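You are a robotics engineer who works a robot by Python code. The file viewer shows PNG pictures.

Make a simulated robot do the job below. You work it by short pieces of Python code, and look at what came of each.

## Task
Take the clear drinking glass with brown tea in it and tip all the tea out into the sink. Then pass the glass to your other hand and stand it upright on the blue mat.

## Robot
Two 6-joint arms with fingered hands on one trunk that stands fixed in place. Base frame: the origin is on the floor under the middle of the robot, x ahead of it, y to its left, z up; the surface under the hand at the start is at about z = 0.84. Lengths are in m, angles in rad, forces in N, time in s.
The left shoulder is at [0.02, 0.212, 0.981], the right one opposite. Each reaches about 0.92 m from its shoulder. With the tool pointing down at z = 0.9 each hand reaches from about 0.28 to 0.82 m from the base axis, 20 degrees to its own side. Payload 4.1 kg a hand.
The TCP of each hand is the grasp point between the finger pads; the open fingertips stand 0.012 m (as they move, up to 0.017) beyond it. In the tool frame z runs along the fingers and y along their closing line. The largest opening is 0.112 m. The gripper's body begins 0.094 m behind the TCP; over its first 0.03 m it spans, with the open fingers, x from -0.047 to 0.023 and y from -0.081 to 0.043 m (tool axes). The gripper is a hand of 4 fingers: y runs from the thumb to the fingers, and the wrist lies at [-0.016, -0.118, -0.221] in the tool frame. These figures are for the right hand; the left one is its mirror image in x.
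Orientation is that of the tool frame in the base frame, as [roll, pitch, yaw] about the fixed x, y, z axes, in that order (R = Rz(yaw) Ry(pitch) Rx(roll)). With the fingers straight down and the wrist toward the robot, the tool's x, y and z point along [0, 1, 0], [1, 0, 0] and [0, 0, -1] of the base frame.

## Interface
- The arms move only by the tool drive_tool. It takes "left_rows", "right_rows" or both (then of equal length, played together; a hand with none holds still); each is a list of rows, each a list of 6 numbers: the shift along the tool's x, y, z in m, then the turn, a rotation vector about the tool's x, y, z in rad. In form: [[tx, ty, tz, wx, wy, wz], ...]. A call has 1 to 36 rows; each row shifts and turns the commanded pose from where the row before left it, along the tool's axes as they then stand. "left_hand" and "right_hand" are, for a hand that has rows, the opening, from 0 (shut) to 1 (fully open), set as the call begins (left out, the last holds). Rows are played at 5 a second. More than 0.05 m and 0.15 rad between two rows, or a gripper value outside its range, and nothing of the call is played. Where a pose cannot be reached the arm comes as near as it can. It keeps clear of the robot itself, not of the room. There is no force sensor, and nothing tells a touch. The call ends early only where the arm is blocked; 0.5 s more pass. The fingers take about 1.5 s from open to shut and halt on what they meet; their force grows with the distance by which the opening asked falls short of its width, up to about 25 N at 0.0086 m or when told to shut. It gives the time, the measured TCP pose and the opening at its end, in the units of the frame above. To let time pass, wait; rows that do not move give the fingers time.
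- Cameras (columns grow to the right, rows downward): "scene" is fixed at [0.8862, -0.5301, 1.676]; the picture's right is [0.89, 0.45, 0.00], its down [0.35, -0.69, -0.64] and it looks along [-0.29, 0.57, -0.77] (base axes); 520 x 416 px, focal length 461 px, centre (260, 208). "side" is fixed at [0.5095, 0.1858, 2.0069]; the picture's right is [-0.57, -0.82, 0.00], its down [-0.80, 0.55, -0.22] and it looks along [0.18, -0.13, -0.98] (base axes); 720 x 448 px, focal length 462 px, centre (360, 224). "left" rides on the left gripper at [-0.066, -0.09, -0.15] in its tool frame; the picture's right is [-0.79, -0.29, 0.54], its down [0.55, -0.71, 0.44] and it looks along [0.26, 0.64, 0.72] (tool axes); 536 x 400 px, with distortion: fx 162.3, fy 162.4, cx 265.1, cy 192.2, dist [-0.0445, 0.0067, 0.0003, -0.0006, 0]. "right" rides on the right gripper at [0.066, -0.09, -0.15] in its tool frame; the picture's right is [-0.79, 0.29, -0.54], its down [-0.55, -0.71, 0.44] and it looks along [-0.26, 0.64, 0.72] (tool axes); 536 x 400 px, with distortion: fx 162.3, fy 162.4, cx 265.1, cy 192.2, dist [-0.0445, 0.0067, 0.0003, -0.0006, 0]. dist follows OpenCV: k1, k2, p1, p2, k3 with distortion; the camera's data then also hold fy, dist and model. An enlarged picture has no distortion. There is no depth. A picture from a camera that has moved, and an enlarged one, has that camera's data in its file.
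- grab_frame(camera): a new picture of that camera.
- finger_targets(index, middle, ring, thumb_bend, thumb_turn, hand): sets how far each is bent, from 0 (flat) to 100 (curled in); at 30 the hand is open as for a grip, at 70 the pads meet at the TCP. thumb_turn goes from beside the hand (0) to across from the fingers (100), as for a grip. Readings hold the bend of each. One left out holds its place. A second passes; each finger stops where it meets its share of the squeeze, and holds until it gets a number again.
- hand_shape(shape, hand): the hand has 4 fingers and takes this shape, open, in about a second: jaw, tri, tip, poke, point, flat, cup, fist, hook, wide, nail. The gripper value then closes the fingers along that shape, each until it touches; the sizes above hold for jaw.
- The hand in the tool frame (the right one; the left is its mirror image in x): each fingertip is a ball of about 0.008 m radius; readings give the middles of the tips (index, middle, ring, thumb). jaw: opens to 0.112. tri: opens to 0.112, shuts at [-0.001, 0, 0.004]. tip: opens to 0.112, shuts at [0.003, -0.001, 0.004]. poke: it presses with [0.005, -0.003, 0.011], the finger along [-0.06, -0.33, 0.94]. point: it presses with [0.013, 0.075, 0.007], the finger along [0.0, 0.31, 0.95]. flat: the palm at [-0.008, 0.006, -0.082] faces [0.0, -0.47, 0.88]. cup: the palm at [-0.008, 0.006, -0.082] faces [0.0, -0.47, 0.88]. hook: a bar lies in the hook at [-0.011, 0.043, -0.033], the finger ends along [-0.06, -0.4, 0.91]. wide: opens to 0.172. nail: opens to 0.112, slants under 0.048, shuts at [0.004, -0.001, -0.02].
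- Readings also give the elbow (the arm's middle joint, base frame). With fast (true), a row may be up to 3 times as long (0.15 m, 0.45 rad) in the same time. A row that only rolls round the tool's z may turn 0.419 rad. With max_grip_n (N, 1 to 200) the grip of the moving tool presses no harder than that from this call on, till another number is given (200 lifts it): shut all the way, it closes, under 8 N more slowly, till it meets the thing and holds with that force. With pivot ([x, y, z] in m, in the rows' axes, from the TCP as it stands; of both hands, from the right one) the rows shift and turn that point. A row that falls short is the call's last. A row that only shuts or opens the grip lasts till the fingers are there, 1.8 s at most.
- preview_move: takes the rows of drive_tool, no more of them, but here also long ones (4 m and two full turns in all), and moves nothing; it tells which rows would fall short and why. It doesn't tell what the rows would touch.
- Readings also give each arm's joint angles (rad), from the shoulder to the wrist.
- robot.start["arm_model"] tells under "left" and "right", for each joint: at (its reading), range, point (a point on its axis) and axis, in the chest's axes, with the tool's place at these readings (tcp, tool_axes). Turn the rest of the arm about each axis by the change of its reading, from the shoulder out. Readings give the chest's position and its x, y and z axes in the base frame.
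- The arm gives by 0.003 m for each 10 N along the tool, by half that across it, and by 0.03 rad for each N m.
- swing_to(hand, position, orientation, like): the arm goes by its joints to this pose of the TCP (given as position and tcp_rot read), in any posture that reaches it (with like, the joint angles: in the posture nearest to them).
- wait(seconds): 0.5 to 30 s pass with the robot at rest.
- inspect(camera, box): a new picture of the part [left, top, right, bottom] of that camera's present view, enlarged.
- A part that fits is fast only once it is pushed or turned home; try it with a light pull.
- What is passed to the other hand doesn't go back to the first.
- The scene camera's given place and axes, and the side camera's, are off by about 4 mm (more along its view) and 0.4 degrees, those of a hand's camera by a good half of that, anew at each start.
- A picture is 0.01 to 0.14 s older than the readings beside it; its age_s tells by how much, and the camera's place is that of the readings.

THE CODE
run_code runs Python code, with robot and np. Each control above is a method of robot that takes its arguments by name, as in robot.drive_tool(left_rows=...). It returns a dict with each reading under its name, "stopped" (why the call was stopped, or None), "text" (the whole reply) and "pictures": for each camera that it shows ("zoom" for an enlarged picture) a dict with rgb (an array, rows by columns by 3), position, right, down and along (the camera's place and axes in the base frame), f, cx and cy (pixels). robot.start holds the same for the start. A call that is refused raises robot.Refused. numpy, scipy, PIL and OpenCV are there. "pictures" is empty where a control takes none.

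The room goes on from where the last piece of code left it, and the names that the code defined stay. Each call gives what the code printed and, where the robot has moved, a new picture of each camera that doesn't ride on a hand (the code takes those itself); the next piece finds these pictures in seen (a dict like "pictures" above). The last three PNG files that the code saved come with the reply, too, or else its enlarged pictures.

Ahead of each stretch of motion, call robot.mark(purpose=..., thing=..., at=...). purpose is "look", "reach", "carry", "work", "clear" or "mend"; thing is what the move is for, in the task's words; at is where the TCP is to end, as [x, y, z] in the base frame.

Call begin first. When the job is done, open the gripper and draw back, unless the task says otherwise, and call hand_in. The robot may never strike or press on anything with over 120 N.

Request:
begin()

```text
The code runs in /workdir/runs/start0.
time: 0.0
left_position: [0.4432, 0.2312, 1.1375]
left_tcp_rot: [-3.141, 0.0, 1.571]
left_gripper_width: 0.1119
left_shape: jaw
left_bend: [30.0, 30.0, 30.0, 30.0, 97.0]
left_fingertips: [[-0.0118, 0.0627, 0.0044], [0.0114, 0.0638, 0.0036], [0.0337, 0.0643, 0.0], [0.0004, -0.0638, 0.0023]]
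left_joint angles: [-0.456, -0.028, 0.0, 1.885, -0.703, 0.909, 0.674]
left_elbow: [0.0466, 0.3282, 1.3365]
right_position: [0.5255, -0.2261, 1.1207]
right_tcp_rot: [3.14, -0.001, 1.571]
right_gripper_width: 0.1115
right_shape: jaw
right_bend: [30.0, 30.0, 30.0, 30.0, 97.0]
right_fingertips: [[0.0124, 0.0632, 0.0049], [-0.0112, 0.0634, 0.0036], [-0.0331, 0.0641, 0.0009], [-0.0005, -0.0646, 0.0025]]
right_joint angles: [-0.365, 0.187, 0.0, 1.679, -0.679, 0.846, 0.595]
right_elbow: [0.1156, -0.3007, 1.3289]
chest position: [-0.0, -0.0003, 0.98]
chest axes: [[1.0, 0.0, 0.0], [0.0, 1.0, 0.0], [0.0, 0.0, 1.0]]
at 0 s; pictures: scene, side
```

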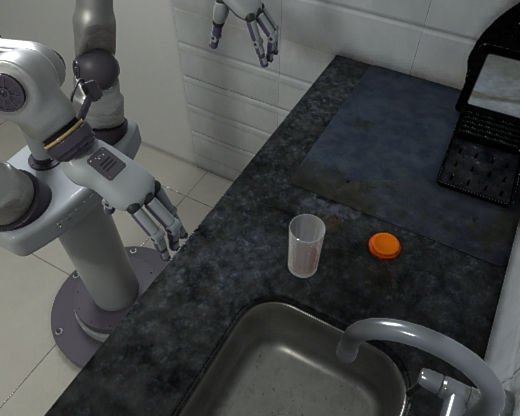

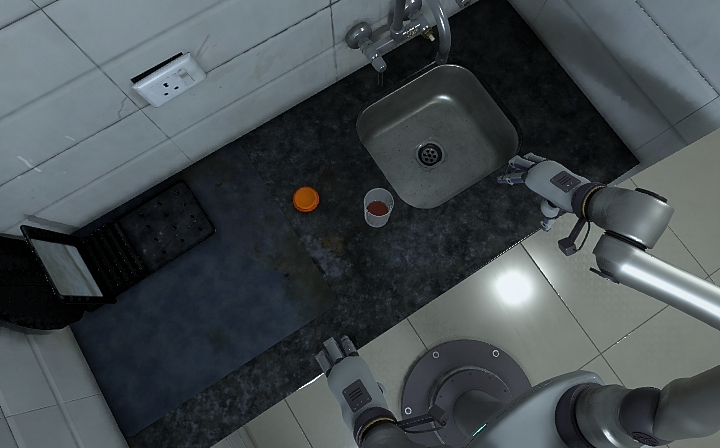

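```python
import json
print({k:(v if k!='pictures' else None) for k,v in robot.start.items() if k not in('text',)})
for k,p in robot.start['pictures'].items():
    print(k,{a:(b if a!='rgb' else b.shape) for a,b in p.items()})
r1=robot.inspect(camera='scene',box=[260,195,360,295])
r2=robot.inspect(camera='side',box=[340,170,420,250])
for r in (r1,r2):
    for k,p in r['pictures'].items():
        print(k,{a:(b if a!='rgb' else b.shape) for a,b in p.items()})
```

```text
{'stopped': None, 'time': 0.0, 'left_position': [0.4432, 0.2312, 1.1375], 'left_tcp_rot': [-3.141, 0.0, 1.571], 'left_gripper_width': 0.1119, 'left_shape': 'jaw', 'left_bend': [30.0, 30.0, 30.0, 30.0, 97.0], 'left_fingertips': [[-0.0118, 0.0627, 0.0044], [0.0114, 0.0638, 0.0036], [0.0337, 0.0643, 0.0], [0.0004, -0.0638, 0.0023]], 'left_joint angles': [-0.456, -0.028, 0.0, 1.885, -0.703, 0.909, 0.674], 'left_elbow': [0.0466, 0.3282, 1.3365], 'right_position': [0.5255, -0.2261, 1.1207], 'right_tcp_rot': [3.14, -0.001, 1.571], 'right_gripper_width': 0.1115, 'right_shape': 'jaw', 'right_bend': [30.0, 30.0, 30.0, 30.0, 97.0], 'right_fingertips': [[0.0124, 0.0632, 0.0049], [-0.0112, 0.0634, 0.0036], [-0.0331, 0.0641, 0.0009], [-0.0005, -0.0646, 0.0025]], 'right_joint angles': [-0.365, 0.187, 0.0, 1.679, -0.679, 0.846, 0.595], 'right_elbow': [0.1156, -0.3007, 1.3289], 'chest position': [-0.0, -0.0003, 0.98], 'chest axes': [[1.0, 0.0, 0.0], [0.0, 1.0, 0.0], [0.0, 0.0, 1.0]], 'pictures': None, 'arm_model': {'left': {'at': [-0.45553, -0.02862, 0.0, 1.88426, -0.70337, 0.90949, 0.6744], 'range': [[-2.25147, 2.25147], [-1.46608, 2.05949], [0.0, 0.0], [0.03491, 2.56563], [-2.86234, 2.86234], [-2.00713, 2.00713], [-3.00197, 3.00197]], 'point': [[0.02, 0.1566, -0.1514], [0.02, 0.2119, 0.0], [0.0171, 0.2515, 0.1044], [0.043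, 0.3293, 0.3544], [0.1296, 0.2927, 0.3779], [0.3254, 0.2475, 0.3787], [0.3676, 0.2474, 0.3228]], 'axis': [[0.0, 0.3429, 0.9394], [0.4399, 0.8436, -0.3079], [0.0, 0.0, 0.0], [0.4399, 0.8436, -0.3079], [-0.8619, 0.4929, 0.1192], [0.4987, 0.7811, 0.3756], [-0.6019, 0.0003, 0.7986]], 'slides': [False, False, False, False, False, False, False], 'tcp': [0.4436, 0.2309, 0.1573], 'tool_axes': [[0.0001, 1.0, -0.0002], [1.0, -0.0001, 0.0001], [0.0001, -0.0002, -1.0]]}, 'right': {'at': [-0.3639, 0.18692, 0.0, 1.67901, -0.67893, 0.84596, 0.59498], 'range': [[-2.25147, 2.25147], [-1.46608, 2.05949], [0.0, 0.0], [0.03491, 2.56563], [-2.86234, 2.86234], [-2.00713, 2.00713], [-3.00197, 3.00197]], 'point': [[0.02, -0.1566, -0.1514], [0.02, -0.2119, 0.0], [0.0394, -0.2426, 0.1056], [0.118, -0.3, 0.35], [0.2082, -0.2706, 0.3699], [0.4069, -0.2423, 0.3611], [0.4491, -0.2423, 0.3052]], 'axis': [[0.0, 0.3429, -0.9394], [-0.356, 0.8778, 0.3204], [0.0, 0.0, 0.0], [-0.356, 0.8778, 0.3204], [0.8941, 0.4197, -0.1564], [-0.4477, 0.8281, -0.3373], [0.6018, 0.0001, -0.7987]], 'slides': [False, False, False, False, False, False, False], 'tcp': [0.5251, -0.2258, 0.1398], 'tool_axes': [[-0.0001, 1.0, 0.0001], [1.0, 0.0001, 0.0], [0.0, 0.0001, -1.0]]}}}
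scene {'position': array([ 0.8862, -0.5301,  1.676 ]), 'right': array([0.893, 0.45 , 0.   ]), 'down': array([ 0.3465, -0.6877, -0.638 ]), 'along': array([-0.2871,  0.5697, -0.7701]), 'f': 460.6, 'cx': 260.0, 'cy': 208.0, 'age_s': 0.024, 'rgb': (416, 520, 3)}
right {'position': array([ 0.4366, -0.1596,  1.2705]), 'right': array([ 0.2865, -0.7926,  0.5384]), 'down': array([-0.7103, -0.5527, -0.4358]), 'along': array([ 0.643 , -0.2576, -0.7212]), 'f': 162.3, 'cx': 265.1, 'cy': 192.2, 'fy': 162.4, 'dist': array([-0.0445,  0.0067,  0.0003, -0.0006,  0.    ]), 'model': 'radial', 'age_s': 0.041, 'rgb': (400, 536, 3)}
left {'position': array([0.3541, 0.1644, 1.2892]), 'right': array([-0.2869, -0.7925, -0.5383]), 'down': array([-0.7098,  0.5531, -0.436 ]), 'along': array([ 0.6432,  0.257 , -0.7213]), 'f': 162.3, 'cx': 265.1, 'cy': 192.2, 'fy': 162.4, 'dist': array([-0.0445,  0.0067,  0.0003, -0.0006,  0.    ]), 'model': 'radial', 'age_s': 0.04, 'rgb': (400, 536, 3)}
side {'position': array([0.5095, 0.1858, 2.0069]), 'right': array([-0.5672, -0.8236,  0.    ]), 'down': array([-0.8031,  0.5532, -0.2214]), 'along': array([ 0.1823, -0.1256, -0.9752]), 'f': 461.9, 'cx': 360.0, 'cy': 224.0, 'age_s': 0.02, 'rgb': (448, 720, 3)}
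zoom {'position': array([ 0.8862, -0.5301,  1.676 ]), 'right': array([0.893, 0.45 , 0.   ]), 'down': array([ 0.3465, -0.6877, -0.638 ]), 'along': array([-0.2871,  0.5697, -0.7701]), 'f': 1916.3, 'cx': 52.0, 'cy': 54.1, 'age_s': 0.024, 'rgb': (416, 520, 3)}
zoom {'position': array([0.5095, 0.1858, 2.0069]), 'right': array([-0.5672, -0.8236,  0.    ]), 'down': array([-0.8031,  0.5532, -0.2214]), 'along': array([ 0.1823, -0.1256, -0.9752]), 'f': 2586.7, 'cx': 248.0, 'cy': 302.4, 'age_s': 0.02, 'rgb': (448, 720, 3)}
at 0 s; pictures: 002_zoom.png, 003_zoom.png
```

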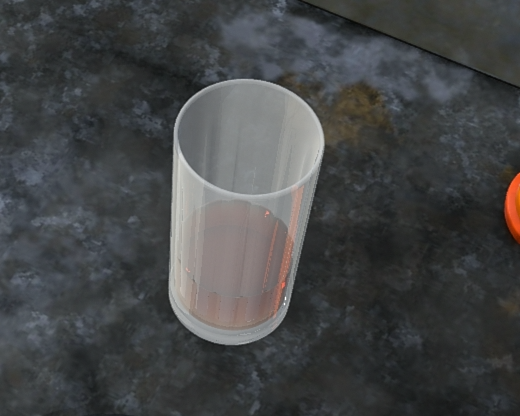

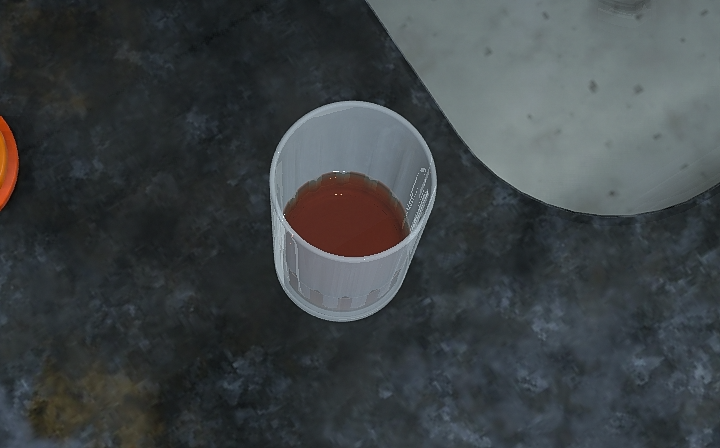

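```python
from PIL import Image
import cv2
from scipy.spatial.transform import Rotation as Rot
from scipy.optimize import least_squares
np.set_printoptions(precision=4,suppress=True)
def ray(p,u,v):
    if 'dist' in p and p.get('dist') is not None:
        K=np.array([[p['f'],0,p['cx']],[0,p['fy'],p['cy']],[0,0,1]])
        x,y=cv2.undistortPoints(np.array([[[u,v]]],float),K,np.array(p['dist']))[0,0]
    else:
        x=(u-p['cx'])/p['f'];y=(v-p['cy'])/p['f']
    d=np.array(p['along'])+x*np.array(p['right'])+y*np.array(p['down'])
    return np.array(p['position']),d/np.linalg.norm(d)
def onz(p,u,v,z):
    o,d=ray(p,u,v);return o+d*(z-o[2])/d[2]
def tri(*obs):
    A=np.zeros((3,3));b=np.zeros(3)
    rs=[ray(*o) for o in obs]
    for o,d in rs:
        M=np.eye(3)-np.outer(d,d);A+=M;b+=M@o
    X=np.linalg.solve(A,b)
    return X,[np.linalg.norm(np.cross(X-o,d)) for o,d in rs]
def proj(p,X):
    X=np.atleast_2d(X)-np.array(p['position'])
    c=np.stack([X@p['right'],X@p['down'],X@p['along']],1)
    if 'dist' in p and p.get('dist') is not None:
        K=np.array([[p['f'],0,p['cx']],[0,p['fy'],p['cy']],[0,0,1]])
        return cv2.projectPoints(c,np.zeros(3),np.zeros(3),K,np.array(p['dist']))[0][:,0]
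    return np.stack([p['cx']+p['f']*c[:,0]/c[:,2],p['cy']+p['f']*c[:,1]/c[:,2]],1)
z1=r1['pictures']['zoom'];z2=r2['pictures']['zoom']
S=robot.start['pictures']['scene'];D=robot.start['pictures']['side']
print(tri((z1,249,136),(z2,353.5,181)))
print(tri((z1,229,297),(z2,340,258)))
for p,pts in((z1,[(174,128),(324,143),(243,79),(255,195)]),(z2,[(270,181),(437,181),(353,101),(355,261)])):
    print([onz(p,*q,0.96) for q in pts])
print('lid',tri((S,385,243),(D,306,198)))
print('mat corner',tri((S,289,181),(D,337,305)))
r3=robot.inspect(camera='side',box=[330,0,540,220])
r4=robot.inspect(camera='scene',box=[160,270,520,416])
Image.fromarray(np.hstack([robot.start['pictures']['left']['rgb'],robot.start['pictures']['right']['rgb']])).save('hands.png')
Image.fromarray(r3['pictures']['zoom']['rgb']).save('a.png');Image.fromarray(r4['pictures']['zoom']['rgb']).save('b.png')
```

```text
(array([ 0.7238, -0.0121,  0.9698]), [np.float64(0.0029143917029008024), np.float64(0.002914391702900852)])
(array([ 0.7246, -0.0119,  0.8325]), [np.float64(0.0026309634974294653), np.float64(0.002630963497429499)])
[array([ 0.6908, -0.0149,  0.96  ]), array([0.757 , 0.0086, 0.96  ]), array([0.7081, 0.027 , 0.96  ]), array([ 0.7398, -0.0334,  0.96  ])]
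[array([0.743 , 0.0137, 0.96  ]), array([ 0.7032, -0.044 ,  0.96  ]), array([ 0.7519, -0.0351,  0.96  ]), array([0.6945, 0.0042, 0.96  ])]
lid (array([0.8652, 0.114 , 0.8497]), [np.float64(0.002640584476251796), np.float64(0.0026405844762517894)])
mat corner (array([0.5938, 0.2019, 0.8335]), [np.float64(0.004045896195758267), np.float64(0.004045896195758389)])
at 0 s; pictures: hands.png, a.png, b.png
```

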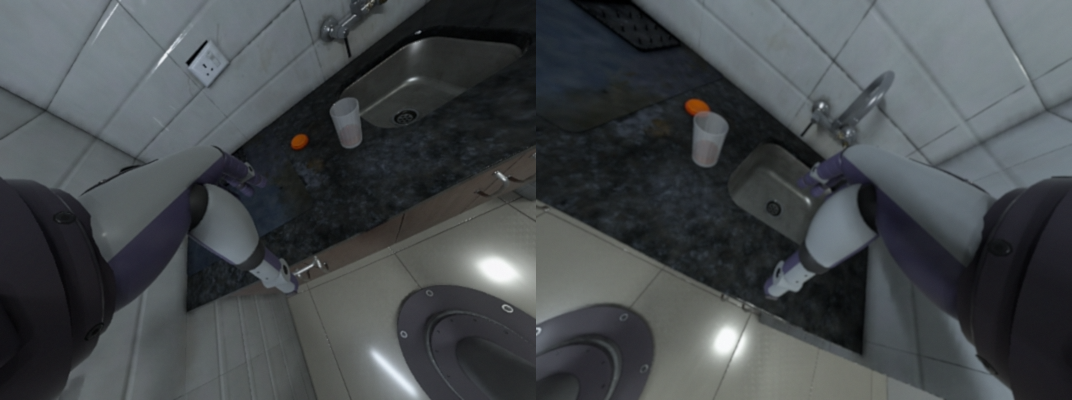

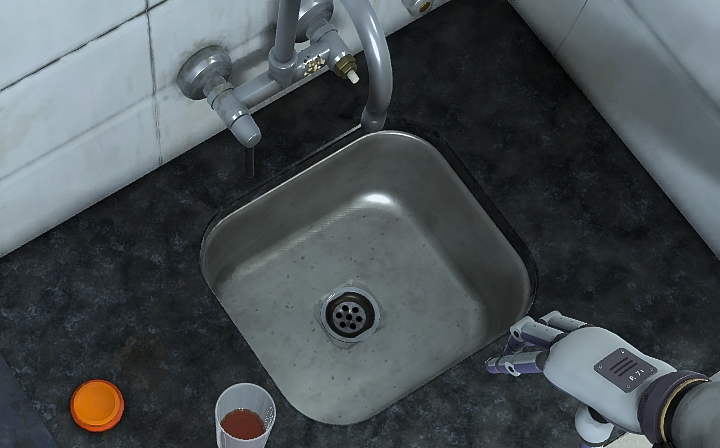

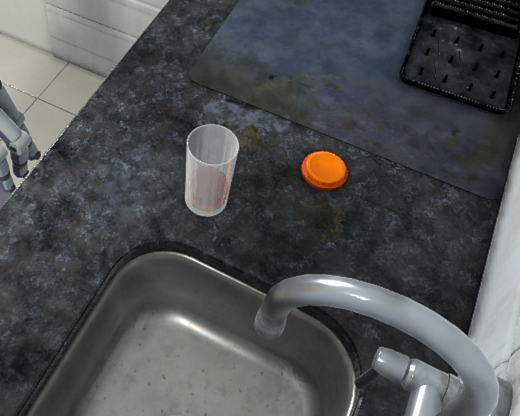

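```python
def ortho(p,z,x0=0.3,x1=1.2,y0=-0.7,y1=0.9,res=0.0015,gain=1.8):
    ys=np.arange(y1,y0,-res);xs=np.arange(x1,x0,-res)
    Y,X=np.meshgrid(ys,xs)
    P=np.stack([X.ravel(),Y.ravel(),np.full(X.size,z)],1)
    uv=proj(p,P).astype(np.float32)
    im=cv2.remap(p['rgb'],uv[:,0].reshape(X.shape),uv[:,1].reshape(X.shape),cv2.INTER_CUBIC)
    im=(255*np.clip((im/255.)**0.7*1.1,0,1)).astype(np.uint8).copy()
    for x in np.arange(np.ceil(x0*10)/10,x1,0.1):
        r=int((x1-x)/res);cv2.line(im,(0,r),(im.shape[1],r),(255,255,0),1);cv2.putText(im,'%.1f'%x,(2,r-2),0,0.4,(255,255,0))
    for y in np.arange(np.ceil(y0*10)/10,y1,0.1):
        c=int((y1-y)/res);cv2.line(im,(c,0),(c,im.shape[0]),(255,255,0),1);cv2.putText(im,'%.1f'%y,(c+2,12),0,0.4,(255,255,0))
    return im
Image.fromarray(ortho(D,0.838)).save('o1.png');Image.fromarray(ortho(S,0.838)).save('o2.png')
z3=r3['pictures']['zoom'];z4=r4['pictures']['zoom']
print('spout',tri((z3,372,126),(z4,268,330)))
print('knob',tri((z3,249,137),(z4,383,360)))
print('drain',onz(z3,349,314,0.70))
RC=robot.start['pictures']['right'];LC=robot.start['pictures']['left']
print('drain',tri((z3,349,314),(RC,773-536,208),(LC,405,117)))
print('glass rim',tri((z1,249,136),(z2,353.5,181),(RC,711-536,125),(LC,344.5,106)))
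```

```text
spout (array([ 0.8782, -0.2791,  1.106 ]), [np.float64(0.0026116889542072523), np.float64(0.002611688954207296)])
knob (array([ 0.9935, -0.2068,  0.9959]), [np.float64(0.0013891923808909256), np.float64(0.0013891923808908608)])
drain [ 0.8123 -0.2767  0.7   ]
drain (array([ 0.8167, -0.2896,  0.6578]), [np.float64(0.005426134501257992), np.float64(0.006804164335342531), np.float64(0.00414215827070085)])
glass rim (array([ 0.721 , -0.0128,  0.9727]), [np.float64(0.005886842282852855), np.float64(0.0005076724756403504), np.float64(0.007938529629039617), np.float64(0.006778137404519601)])
at 0 s; pictures: o1.png, o2.png
```

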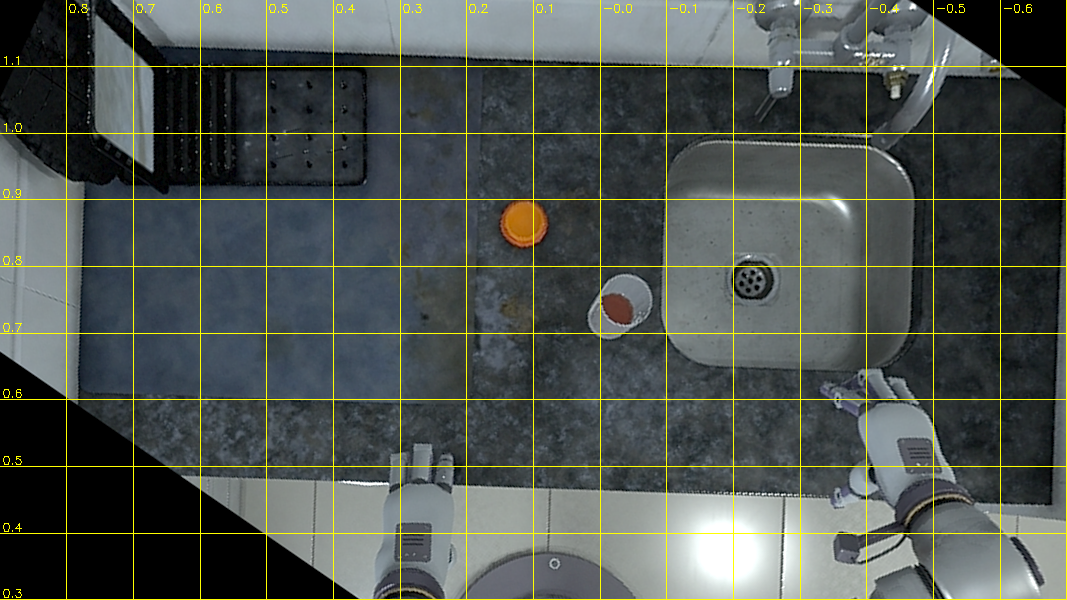

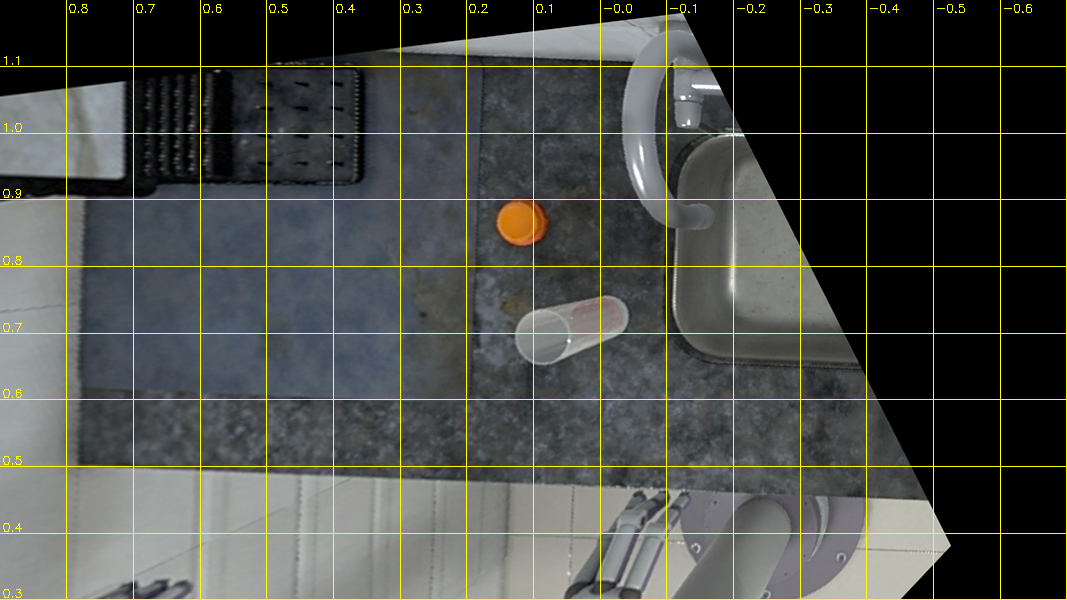

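```python
AM=robot.start['arm_model'];CH=np.array([0,-0.0003,0.98])
def fk(hand,q,full=False):
    m=AM[hand];R=np.eye(3);t=np.zeros(3);pts=[]
    for i in range(7):
        a=np.array(m['axis'][i]);p=np.array(m['point'][i])
        pts.append(R@p+t+CH)
        if np.linalg.norm(a)<0.5: continue
        Ri=Rot.from_rotvec(a/np.linalg.norm(a)*(q[i]-m['at'][i])).as_matrix()
        t=R@(p-Ri@p)+t;R=R@Ri
    P=R@np.array(m['tcp'])+t+CH;Rt=R@np.array(m['tool_axes']).T
    return (P,Rt,np.array(pts)) if full else (P,Rt)
IDX=[0,1,3,4,5,6]
def ik(hand,P,R,q0):
    rg=np.array(AM[hand]['range'])[IDX]
    def f(x):
        q=np.zeros(7);q[IDX]=x;p,r=fk(hand,q)
        return np.r_[p-P,0.3*Rot.from_matrix(r@R.T).as_rotvec()]
    s=least_squares(f,np.clip(np.array(q0)[IDX],rg[:,0]+1e-4,rg[:,1]-1e-4),bounds=(rg[:,0],rg[:,1]))
    q=np.zeros(7);q[IDX]=s.x
    return q,np.linalg.norm(s.fun)
def side_R(hand,yaw,pitch):
    y=np.radians(yaw);p=np.radians(pitch)
    z=np.array([np.cos(y)*np.cos(p),np.sin(y)*np.cos(p),-np.sin(p)])
    up=np.array([np.cos(y)*np.sin(p),np.sin(y)*np.sin(p),np.cos(p)])
    x=up if hand=='right' else -up
    return np.stack([x,np.cross(z,x),z],1)
qR0=np.array(AM['right']['at']);qL0=np.array(AM['left']['at'])
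for yaw in (20,35,50,65,80):
  for pitch in (10,20):
    q,e=ik('right',np.array([0.724,-0.012,0.895]),side_R('right',yaw,pitch),qR0)
    print(yaw,pitch,q,round(e,4),fk('right',q,True)[2][[3,5]].ravel())
# ellipse fits
def circ(c,r,n=200):
    a=np.linspace(0,2*np.pi,n);return np.stack([c[0]+r*np.cos(a),c[1]+r*np.sin(a),np.full(n,c[2])],1)
def dist2curve(p,C,pts):
    uv=proj(p,C);return [np.min(np.linalg.norm(uv-np.array(q),axis=1)) for q in pts]
for nm,p in (('g1',z1),('g2',z2)):
    im=Image.fromarray(p['rgb']);
    box=(150,60,350,360) if nm=='g1' else (250,80,460,340)
    im.crop(box).resize(((box[2]-box[0])*3,(box[3]-box[1])*3),Image.LANCZOS).save(nm+'.png')
```

```text
20 10 [-0.4895  1.1883  0.      1.3941  0.9164 -1.1752  0.6969] 0.0 [ 0.3367 -0.0898  1.1367  0.4761  0.0236  0.9172]
20 20 [-0.4914  1.1248  0.      1.3512  1.0947 -1.0441  0.4318] 0.0 [ 0.3299 -0.1003  1.1569  0.4829  0.026   0.9552]
35 10 [-0.4062  1.1057  0.      1.5878  0.5679 -1.0662  0.876 ] 0.0 [ 0.3406 -0.1288  1.1536  0.4753 -0.0418  0.9172]
35 20 [-0.4185  1.0396  0.      1.5347  0.7565 -0.881   0.6061] 0.0 [ 0.3301 -0.1366  1.175   0.4812 -0.0377  0.9552]
50 10 [-0.2954  1.052   0.      1.6921  0.162  -0.9718  1.0523] 0.0 [ 0.3465 -0.1714  1.1578  0.4915 -0.1052  0.9172]
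50 20 [-0.3234  0.987   0.      1.6413  0.3306 -0.7497  0.823 ] 0.0 [ 0.3335 -0.1735  1.1803  0.4962 -0.0996  0.9552]
65 10 [-0.1692  1.0333  0.      1.698  -0.3019 -0.8833  1.2663] 0.0 [ 0.3535 -0.2134  1.1493  0.5236 -0.1622  0.9172]
65 20 [-0.2087  0.9702  0.      1.6713 -0.1978 -0.6626  1.1157] 0.0 [ 0.3405 -0.2103  1.1727  0.5266 -0.1556  0.9552]
80 10 [-0.0426  1.0641  0.      1.5887 -0.8371 -0.8343  1.5741] 0.0 [ 0.3628 -0.2496  1.1249  0.5693 -0.2089  0.9172]
80 20 [-0.0788  1.0001  0.      1.5969 -0.8316 -0.6443  1.508 ] 0.0 [ 0.3518 -0.2461  1.1492  0.5705 -0.2018  0.9552]
at 0 s; pictures: g1.png, g2.png
```

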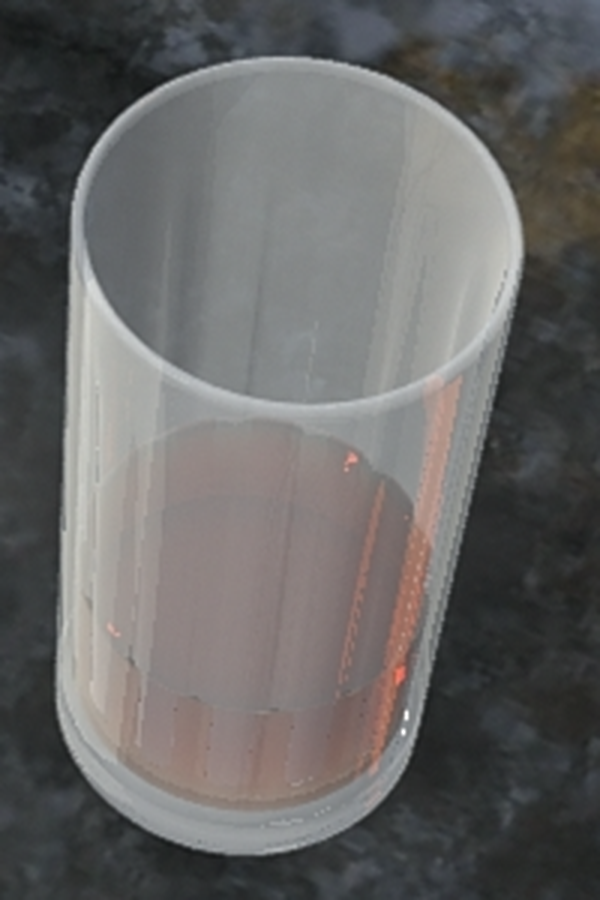

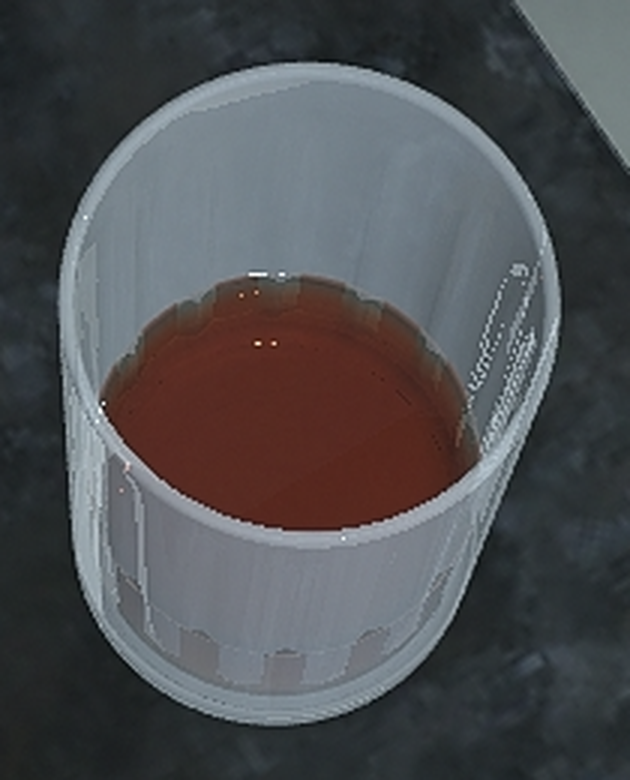

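```python
def cv(pts,box): return [(box[0]+(u+0.5)/3-0.5,box[1]+(v+0.5)/3-0.5) for u,v in pts]
b1=(150,60);b2=(250,80)
rim1=cv([(285,56),(180,80),(100,150),(71,220),(400,80),(480,150),(523,250)],b1)
rim1m=cv([(310,414),(200,388),(120,325),(430,385),(490,335)],b1)
base1=cv([(57,700),(90,785),(160,838),(240,856),(330,832),(395,770),(418,715)],b1)
rim2=cv([(305,61),(200,85),(110,160),(61,290),(420,88),(510,170),(560,300)],b2)
rim2m=cv([(310,547),(200,523),(120,455),(420,523),(505,450)],b2)
base2=cv([(76,570),(110,645),(190,708),(280,727),(370,703),(440,640),(468,580)],b2)
def res(x,sep=False):
    cx,cy,z0,h,rt,rb,du,dv=x
    out=[]
    for p,rim,base,s in ((z1,rim1+rim1m,base1,1),(z2,rim2+rim2m,base2,-1)):
        nrm=np.cross(np.array([cx,cy,0.9])-z1['position'],np.array([cx,cy,0.9])-z2['position']);nrm/=np.linalg.norm(nrm)
        c=np.array([cx,cy,z0])+s*du*nrm
        out+=dist2curve(p,circ(c+[0,0,h],rt,3000),rim)+dist2curve(p,circ(c,rb,3000),base)
    return np.r_[out,dv]
s=least_squares(res,[0.724,-0.012,0.835,0.135,0.035,0.031,0.002,0],diff_step=1e-3,x_scale=0.01)
print(s.x,np.abs(s.fun).mean())
def tcp(r,h):
    return np.array(r[h+'_position']),Rot.from_euler('xyz',r[h+'_tcp_rot']).as_matrix()
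def tips(r,h):
    P,R=tcp(r,h);return P+np.array(r[h+'_fingertips'])@R.T
def overlay(p,pts,name,col=(0,255,0),rad=None):
    im=p['rgb'].copy()
    for X in pts:
        u,v=proj(p,X)[0]
        rr=3 if rad is None else int(round(rad*p['f']/np.dot(X-p['position'],p['along'])))
        cv2.circle(im,(int(round(u)),int(round(v))),rr,col,1)
    Image.fromarray(im).save(name)
a=robot.inspect(camera='scene',box=[120,190,220,270])['pictures']['zoom'];overlay(a,tips(robot.start,'right'),'a.png',rad=0.008)
b=robot.inspect(camera='side',box=[470,140,620,240])['pictures']['zoom'];overlay(b,tips(robot.start,'right'),'b.png',rad=0.008)
c=robot.inspect(camera='scene',box=[195,0,295,80])['pictures']['zoom'];overlay(c,tips(robot.start,'left'),'c.png',rad=0.008)
```

```text
[ 0.7239 -0.0119  0.8365  0.133   0.0344  0.0309 -0.0026  0.    ] 0.7318057118407089
at 0 s; pictures: a.png, b.png, c.png
```

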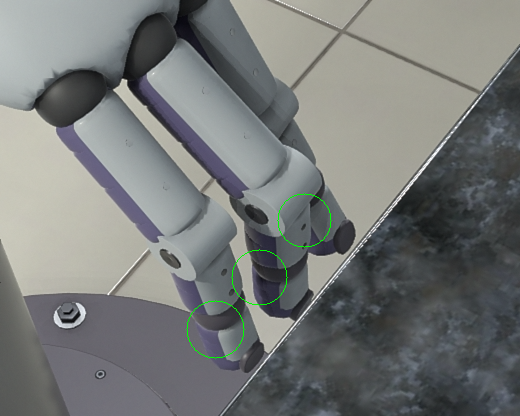

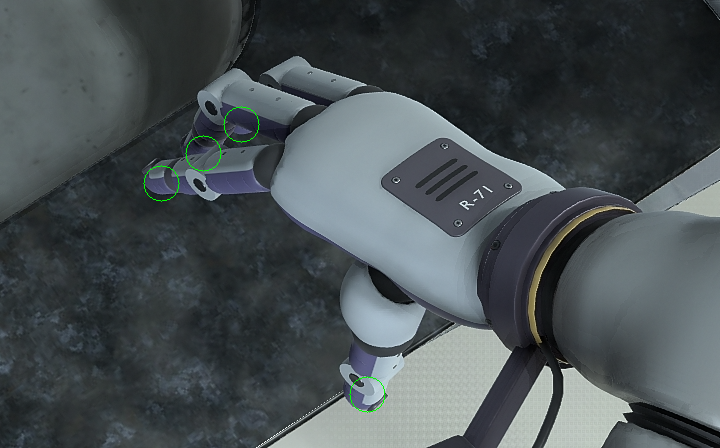

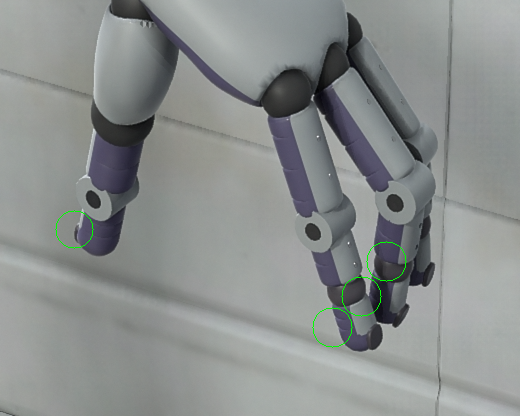

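```python
d=robot.inspect(camera='side',box=[305,320,385,400])['pictures']['zoom'];overlay(d,tips(robot.start,'left'),'d.png',rad=0.008)
def adj(p,x):
    q=dict(p);R=Rot.from_rotvec(x[:3]).as_matrix()
    for k in('right','down','along'):q[k]=R@np.array(p[k])
    q['position']=np.array(p['position'])+x[3:6];return q
tR=tips(robot.start,'right');tL=tips(robot.start,'left')
obsS=[(a,tR[2],(235,347)),(a,tR[1],(281,294)),(a,tR[0],(327,230)),(c,tL[2],(355,331)),(c,tL[3],(96,236)),(c,tL[1],(385,305))]
obsS=[(a,tR[2],(235,347)),(a,tR[1],(281,294)),(a,tR[0],(327,230)),(c,tL[0],(355,331)),(c,tL[3],(96,236)),(c,tL[1],(385,305))]
obsD=[(b,tR[0],(163,180)),(b,tR[3],(362,394))]
def res2(x):
    xs,xd=x[:6],x[6:12];cx,cy,z0,h,rt,rb=x[12:]
    out=[]
    for p,X,uv in obsS: out+=list((proj(adj(p,xs),X)[0]-uv)/4)
    for p,X,uv in obsD: out+=list((proj(adj(p,xd),X)[0]-uv)/4)
    for p,rim,base in ((adj(z1,xs),rim1+rim1m,base1),(adj(z2,xd),rim2+rim2m,base2)):
        cc=np.array([cx,cy,z0])
        out+=dist2curve(p,circ(cc+[0,0,h],rt,3000),rim)+dist2curve(p,circ(cc,rb,3000),base)
    out+=list(xs[:3]/0.005)+list(xs[3:]/0.004)+list(xd[:3]/0.005)+list(xd[3:]/0.004)
    return np.array(out)
def lsq(f,x0,h=2e-4):
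    def J(x):
        return np.stack([(f(x+h*e)-f(x-h*e))/(2*h) for e in np.eye(len(x))],1)
    return least_squares(f,np.array(x0,float),jac=J,x_scale=0.01,max_nfev=60)
s=lsq(res2,np.r_[np.zeros(12),0.724,-0.012,0.8365,0.133,0.0344,0.031])
print(s.x,s.cost);print(s.fun)
XS,XD=s.x[:6],s.x[6:12]
```

```text
[-0.0007 -0.0019  0.0054 -0.0069  0.0022  0.0025 -0.0006  0.0024  0.0023
  0.0007 -0.0002 -0.0025  0.7187 -0.0119  0.8417  0.1326  0.0342  0.0308] 19.00407906047256
[ 0.6122 -0.8934 -0.0418 -0.9145 -0.1443  0.7673 -0.127   1.1044 -0.0682
  0.0509 -0.5237  0.0104 -0.5326  0.1704  1.0641 -0.3012  0.2408  0.7249
  1.4829  1.1615  0.6305  1.8499  0.5178  0.3427  0.4427  1.7623  0.0745
  0.1976  0.51    0.2429  0.6431  0.7019  1.1318  1.7093  0.8088  1.1104
  0.7537  0.3815  0.2772  0.8148  0.9555  0.8656  0.7778  1.0361  0.9557
  0.8198  0.7978  0.4858  0.3725  0.0735  0.1813  0.0267  0.1155  0.2521
 -0.1387 -0.3733  1.0705 -1.7196  0.5515  0.6155 -0.1257  0.4821  0.4504
  0.1748 -0.0407 -0.6332]
at 0 s; pictures: d.png
```

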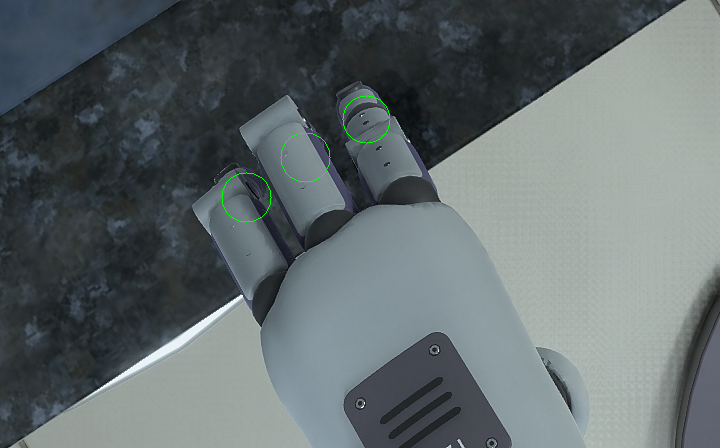

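```python
G=np.array([0.719,-0.012,0.840]);GH=0.133
YAW,PIT=50,15
Rg=side_R('right',YAW,PIT);ah=np.array([np.cos(np.radians(YAW)),np.sin(np.radians(YAW)),0])
Pg=G+[0,0,0.055]+0.005*ah
Ppre=Pg-0.10*Rg[:,2]
qpre,e=ik('right',Ppre,Rg,[-0.3,1,0,1.7,0.2,-0.9,0.9]);print('pre',Ppre,qpre,e)
HANDPTS=np.array([[0.012,0.063,0.004],[-0.011,0.064,0.004],[-0.034,0.064,0],[0,-0.064,0.002],[-0.052,0.04,-0.07],[-0.052,0,-0.12],[0.066,-0.09,-0.15],[-0.016,-0.118,-0.221]])
for t in np.linspace(0,1,11):
    q=qR0+(qpre-qR0)*t;P,R,pts=fk('right',q,True);H=P+HANDPTS@R.T
    print(round(t,1),P,'minz %.3f'%H[:,2].min(),'dglass %.3f'%np.min(np.linalg.norm(H[:,:2]-G[:2],axis=1)))
qg,e=ik('right',Pg,Rg,qpre);print('grasp',qg,e)
# glass frame in tool: origin at base centre, axes = base axes at grasp
gb=Rg.T@(G-Pg);gR=Rg.T
def Rz(d):return Rot.from_euler('z',d,degrees=True).as_matrix()
def Rx(d):return Rot.from_euler('x',d,degrees=True).as_matrix()
q=qg
for tilt in (0,30,60,75,90,105,120,135):
    Rgl=Rx(-tilt)@Rz(-15)
    lip=np.array([0.775,-0.27,0.90]) if tilt>=75 else np.array([0.775,-0.27+0.0005*(75-tilt),0.90+0.0015*(75-tilt)])
    base=lip-Rx(-tilt)@np.array([0,0.034,GH])
    R=Rgl@Rg;P=base-R@gb
    q,e=ik('right',P,R,q);H=P+HANDPTS@R.T
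    print(tilt,P,q,round(e,4),'cam',H[6],'wrist',H[7])
def top_R(yawf):
    y=np.array([np.cos(np.radians(yawf)),np.sin(np.radians(yawf)),0]);z=np.array([0,0,-1.]);return np.stack([np.cross(y,z),y,z],1)
HB=np.array([0.66,0.03,0.90])
for dy in (0,10,20):
    R=Rz(dy)@Rg;P=HB-R@gb;print('R ho',dy,*ik('right',P,R,qg))
    q,e=ik('left',HB+[0,0,GH-0.023],top_R(-40+dy),qL0);print('L ho',q,e,fk('left',q,True)[2][[3,5]].ravel())
for yf in(-20,0,15):
    print('L mat',*ik('left',np.array([0.70,0.33,0.953]),top_R(yf),qL0))
```

```text
pre [ 0.6601 -0.0822  0.9209] [-0.2263  0.8125  0.      2.0296  0.1151 -1.0056  1.0206] 9.545903602171756e-11
0.0 [ 0.5251 -0.2261  1.1198] minz 1.116 dglass 0.241
0.1 [ 0.5498 -0.1792  1.0907] minz 1.087 dglass 0.187
0.2 [ 0.5702 -0.1368  1.0652] minz 1.059 dglass 0.141
0.3 [ 0.5876 -0.1004  1.0431] minz 1.033 dglass 0.103
0.4 [ 0.6033 -0.0717  1.0238] minz 1.010 dglass 0.074
0.5 [ 0.6179 -0.0515  1.0064] minz 0.988 dglass 0.053
0.6 [ 0.6315 -0.0404  0.9899] minz 0.968 dglass 0.041
0.7 [ 0.6436 -0.0386  0.9734] minz 0.948 dglass 0.040
0.8 [ 0.6533 -0.0456  0.9563] minz 0.928 dglass 0.053
0.9 [ 0.6592 -0.0606  0.9387] minz 0.908 dglass 0.076
1.0 [ 0.6601 -0.0822  0.9209] minz 0.888 dglass 0.105
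grasp [-0.3176  1.0187  0.      1.676   0.244  -0.8666  0.9473] 6.537191875815805e-10
0 [ 0.7791 -0.2636  0.9345] [ 0.0281  0.8643  0.      1.5445  0.148  -0.6647  0.9551] 0.0 cam [ 0.6228 -0.2632  1.0371] wrist [ 0.5332 -0.2918  0.9762]
30 [ 0.7791 -0.3135  0.9155] [ 0.0813  0.8763  0.      1.5161  0.1666 -0.7338  0.4199] 0.0 cam [ 0.6228 -0.2618  1.0041] wrist [ 0.5332 -0.317   0.9657]
60 [ 0.7791 -0.3456  0.9105] [ 0.0995  0.8931  0.      1.5106  0.1525 -0.8527 -0.0818] 0.0 cam [ 0.6228 -0.2566  0.9614] wrist [ 0.5332 -0.3235  0.9557]
75 [ 0.7791 -0.3534  0.9099] [ 0.0985  0.9082  0.      1.5171  0.1311 -0.9275 -0.3218] 0.0 cam [ 0.6228 -0.2542  0.936 ] wrist [ 0.5332 -0.3204  0.9479]
90 [ 0.7791 -0.348   0.9311] [ 0.0655  0.8901  0.      1.5328  0.1365 -0.9757 -0.5842] 0.0 cam [ 0.6228 -0.2454  0.9307] wrist [ 0.5332 -0.3063  0.9593]
105 [ 0.7791 -0.3373  0.9503] [ 0.0303  0.8814  0.      1.5495  0.1299 -1.0256 -0.8405] 0.0 cam [ 0.6228 -0.2383  0.9233] wrist [ 0.5332 -0.2897  0.9667]
120 [ 0.7791 -0.322   0.966 ] [-0.0048  0.8829  0.      1.566   0.1127 -1.0739 -1.0921] 0.0 cam [ 0.6228 -0.2334  0.9143] wrist [ 0.5332 -0.2718  0.9695]
135 [ 0.7791 -0.3031  0.9772] [-0.0372  0.8946  0.      1.5811  0.0867 -1.1173 -1.3402] 0.0 cam [ 0.6228 -0.2309  0.9043] wrist [ 0.5332 -0.2537  0.9676]
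R ho 0 [-0.4802  0.8697  0.      1.8332  0.4427 -0.8977  0.8659] 9.035581470744616e-10
L ho [-0.4067  0.8309  0.      0.9673 -0.1315  0.8684 -0.318 ] 2.661974907619526e-08 [0.295  0.1773 1.2312 0.58   0.1186 1.2314]
R ho 10 [-0.4006  0.8434  0.      1.878   0.1382 -0.8278  1.0094] 1.334049220686204e-11
L ho [-0.435   0.7915  0.      1.1031 -0.3113  0.7623 -0.0151] 1.6865183980928585e-14 [0.2833 0.1776 1.2435 0.5659 0.1034 1.2314]
R ho 20 [-0.3126  0.8337  0.      1.8865 -0.2036 -0.7744  1.1816] 1.9930546293138065e-08
L ho [-0.4603  0.7696  0.      1.2069 -0.5172  0.7125  0.3203] 1.3608257868171202e-14 [0.2755 0.1757 1.2509 0.5546 0.086  1.2314]
L mat [ 0.0598  0.8159  0.      0.8484 -0.0608  0.8718 -0.4931] 3.0526706801451693e-13
L mat [ 0.0075  0.7294  0.      1.1531 -0.4709  0.6353  0.1665] 8.209662174510893e-10
L mat [-0.0211  0.713   0.      1.2783 -0.8211  0.6318  0.7186] 1.0193323322552827e-12
at 0 s; pictures: none, as the robot has not moved
```

```python
for back,dz in ((0.14,0),(0.16,0),(0.18,0),(0.16,0.02)):
    Pp=Pg-back*Rg[:,2]+[0,0,dz]
    qp,e=ik('right',Pp,Rg,qpre);dm=9;zm=9;dl=9
    for t in np.linspace(0,1,41):
        q=qR0+(qp-qR0)*t;P,R,pts=fk('right',q,True);H=P+HANDPTS@R.T
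        dm=min(dm,np.min(np.linalg.norm(H[:,:2]-G[:2],axis=1)));zm=min(zm,H[:,2].min())
        dl=min(dl,np.min(np.linalg.norm(H-np.array([0.443,0.231,1.14]),axis=1)))
    print(back,dz,Pp,qp,'dglass %.3f minz %.3f dleft %.3f'%(dm,zm,dl))
```

```text
0.14 0 [ 0.6353 -0.1118  0.9312] [-0.1793  0.7317  0.      2.149   0.06   -1.0429  1.0397] dglass 0.065 minz 0.898 dleft 0.335
0.16 0 [ 0.6229 -0.1266  0.9364] [-0.153   0.691   0.      2.2045  0.0304 -1.0574  1.0481] dglass 0.078 minz 0.904 dleft 0.342
0.18 0 [ 0.6105 -0.1414  0.9416] [-0.1246  0.65    0.      2.2572 -0.0011 -1.069   1.056 ] dglass 0.091 minz 0.909 dleft 0.349
0.16 0.02 [ 0.6229 -0.1266  0.9564] [-0.1713  0.6408  0.      2.1978  0.0524 -1.0008  1.0396] dglass 0.082 minz 0.924 dleft 0.336
at 0 s; pictures: none, as the robot has not moved
```

```python
def eul(R):return [float(v) for v in Rot.from_matrix(R).as_euler('xyz')]
def show(r,hs=('right','left')):
    print('t',r['time'],'stopped',r['stopped'])
    for h in hs:
        print(h,r[h+'_position'],r[h+'_tcp_rot'],'w',r[h+'_gripper_width'],'bend',r[h+'_bend'],'q',r[h+'_joint angles'])
Ppre=Pg-0.17*Rg[:,2]+[0,0,0.005]
qpre,e=ik('right',Ppre,Rg,qpre)
robot.mark(purpose='reach',thing='clear drinking glass with brown tea',at=[float(v) for v in Pg])
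r=robot.swing_to(hand='right',position=[float(v) for v in Ppre],orientation=eul(Rg),like=[float(v) for v in qpre])
show(r);print(r['text'])
f=robot.grab_frame(camera='right')['pictures']['right'];fpre=f
uv=proj(f,G+[0,0,0.066])[0];print(uv)
zz=robot.inspect(camera='right',box=[int(uv[0]-70),int(uv[1]-55),int(uv[0]+70),int(uv[1]+55)])['pictures']['zoom'];zpre=zz
def drawglass(p,base,Rw=np.eye(3),name='g.png',extra=[]):
    im=p['rgb'].copy()
    for z,rr in((0,0.031),(GH,0.0342)):
        C=base+circ([0,0,z],rr,40)@Rw.T
        for u,v in proj(p,C): cv2.circle(im,(int(round(u)),int(round(v))),1,(0,255,0),-1)
    for X in extra:
        u,v=proj(p,X)[0];cv2.circle(im,(int(round(u)),int(round(v))),int(round(0.008*p['f']/np.dot(X-p['position'],p['along']))),(255,255,0),1)
    Image.fromarray(im).save(name)
Image.fromarray(f['rgb']).save('f.png');drawglass(zz,G,extra=tips(r,'right'))
```

```text
t 2.8 stopped None
right [0.6168, -0.1344, 0.9437] [3.133, -1.306, 0.879] w 0.112 bend [30.0, 30.0, 30.0, 30.0, 97.0] q [-0.145, 0.66, 0.0, 2.232, 0.023, -1.056, 1.045]
left [0.4431, 0.2312, 1.1376] [-3.141, 0.0, 1.571] w 0.1119 bend [30.0, 30.0, 30.0, 30.0, 97.0] q [-0.456, -0.028, 0.0, 1.885, -0.703, 0.909, 0.674]
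time: 2.8
left_position: [0.4431, 0.2312, 1.1376]
left_tcp_rot: [-3.141, 0.0, 1.571]
left_gripper_width: 0.1119
left_shape: jaw
left_bend: [30.0, 30.0, 30.0, 30.0, 97.0]
left_fingertips: [[-0.0118, 0.0627, 0.0044], [0.0114, 0.0638, 0.0036], [0.0337, 0.0643, 0.0], [0.0004, -0.0638, 0.0023]]
left_joint angles: [-0.456, -0.028, 0.0, 1.885, -0.703, 0.909, 0.674]
left_elbow: [0.0466, 0.3282, 1.3365]
right_position: [0.6168, -0.1344, 0.9437]
right_tcp_rot: [3.133, -1.306, 0.879]
right_gripper_width: 0.112
right_shape: jaw
right_bend: [30.0, 30.0, 30.0, 30.0, 97.0]
right_fingertips: [[0.0124, 0.0632, 0.0049], [-0.0112, 0.0634, 0.0036], [-0.0331, 0.0641, 0.0009], [-0.0005, -0.0646, 0.0025]]
right_joint angles: [-0.145, 0.66, 0.0, 2.232, 0.023, -1.056, 1.045]
right_elbow: [0.2728, -0.2681, 1.2482]
chest position: [-0.0001, -0.0003, 0.98]
chest axes: [[1.0, 0.0, 0.0001], [0.0, 1.0, 0.0], [-0.0001, 0.0, 1.0]]
[213.4885 249.3849]
at 3 s; pictures: scene, side, f.png, g.png
```

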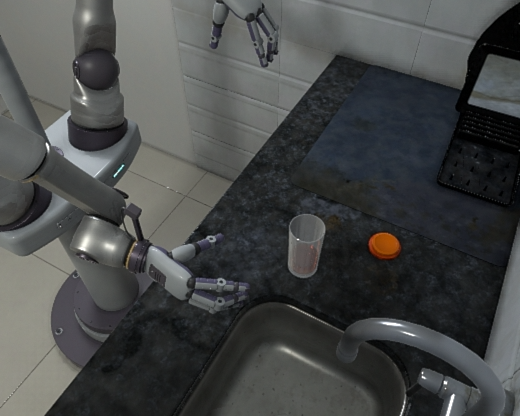

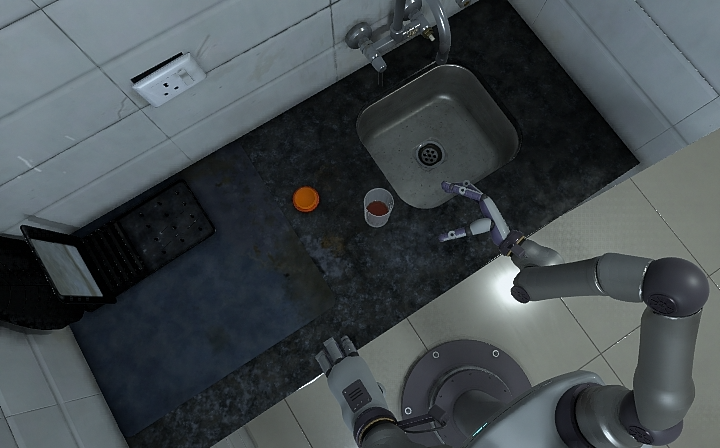

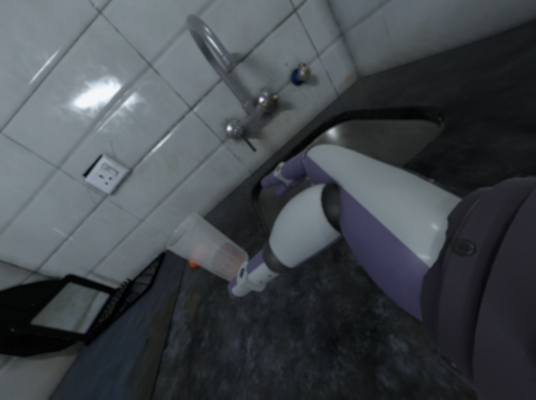

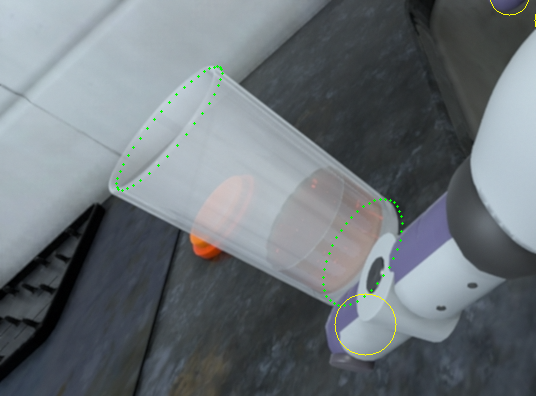

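```python
def mj(t):return t*t*(3-2*t)
def torows(P0,R0,poses):
    rows=[]
    for P,R in poses:
        rows.append([float(v) for v in np.r_[R0.T@(P-P0),Rot.from_matrix(R0.T@R).as_rotvec()]]);P0,R0=P,R
    return rows
def slerp(R0,R1,s):return R0@Rot.from_rotvec(s*Rot.from_matrix(R0.T@R1).as_rotvec()).as_matrix()
def line(P0,R0,P1,R1,n):
    return [(P0+(P1-P0)*mj(k/n),slerp(R0,R1,mj(k/n))) for k in range(1,n+1)]
def stat(rows):
    a=np.array(rows);print(len(a),'rows, max step %.3f m %.3f rad'%(np.linalg.norm(a[:,:3],axis=1).max(),np.linalg.norm(a[:,3:],axis=1).max()))
Pg=Pg+np.array([-0.001,0.001,0])
rows=torows(Ppre,Rg,line(Ppre,Rg,Pg,Rg,9));stat(rows)
print(robot.preview_move(right_rows=rows)['text'][:400])
r=robot.drive_tool(right_rows=rows);show(r,['right']);print(Pg)
P,R=tcp(r,'right')
if r['stopped'] is None and np.linalg.norm(P-Pg)<0.004:
    r=robot.drive_tool(right_rows=[[0]*6],right_hand=0.0,max_grip_n=18);show(r,['right']);print(r['right_fingertips'])
f=robot.grab_frame(camera='right')['pictures']['right'];drawglass(f,G,name='f.png',extra=tips(r,'right'))
za=robot.inspect(camera='scene',box=[245,195,365,295])['pictures']['zoom'];drawglass(adj(za,XS),G,name='a.png')
zb=robot.inspect(camera='side',box=[340,170,440,250])['pictures']['zoom'];drawglass(adj(zb,XD),G,name='b.png')
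```

```text
9 rows, max step 0.028 m 0.000 rad
every row is in reach
right fingertips at the last pose, as now bent (base frame): [[0.774, -0.042, 0.906], [0.771, -0.048, 0.883], [0.765, -0.055, 0.862], [0.674, 0.035, 0.894]]
t 5.0 stopped None
right [0.721, -0.0075, 0.8942] [3.132, -1.306, 0.882] w 0.112 bend [30.0, 30.0, 30.0, 30.0, 97.0] q [-0.319, 1.018, 0.0, 1.682, 0.246, -0.873, 0.942]
[ 0.7212 -0.0072  0.895 ]
t 7.5 stopped None
right [0.721, -0.0078, 0.8943] [-3.131, -1.309, 0.863] w 0.0604 bend [49.0, 49.0, 50.0, 48.0, 100.0] q [-0.318, 1.018, 0.0, 1.684, 0.244, -0.871, 0.951]
[[0.0081, 0.0356, 0.0052], [-0.0106, 0.0379, 0.0046], [-0.0324, 0.0371, 0.0], [-0.0005, -0.0403, 0.0028]]
at 7 s; pictures: scene, side, f.png, a.png, b.png
```

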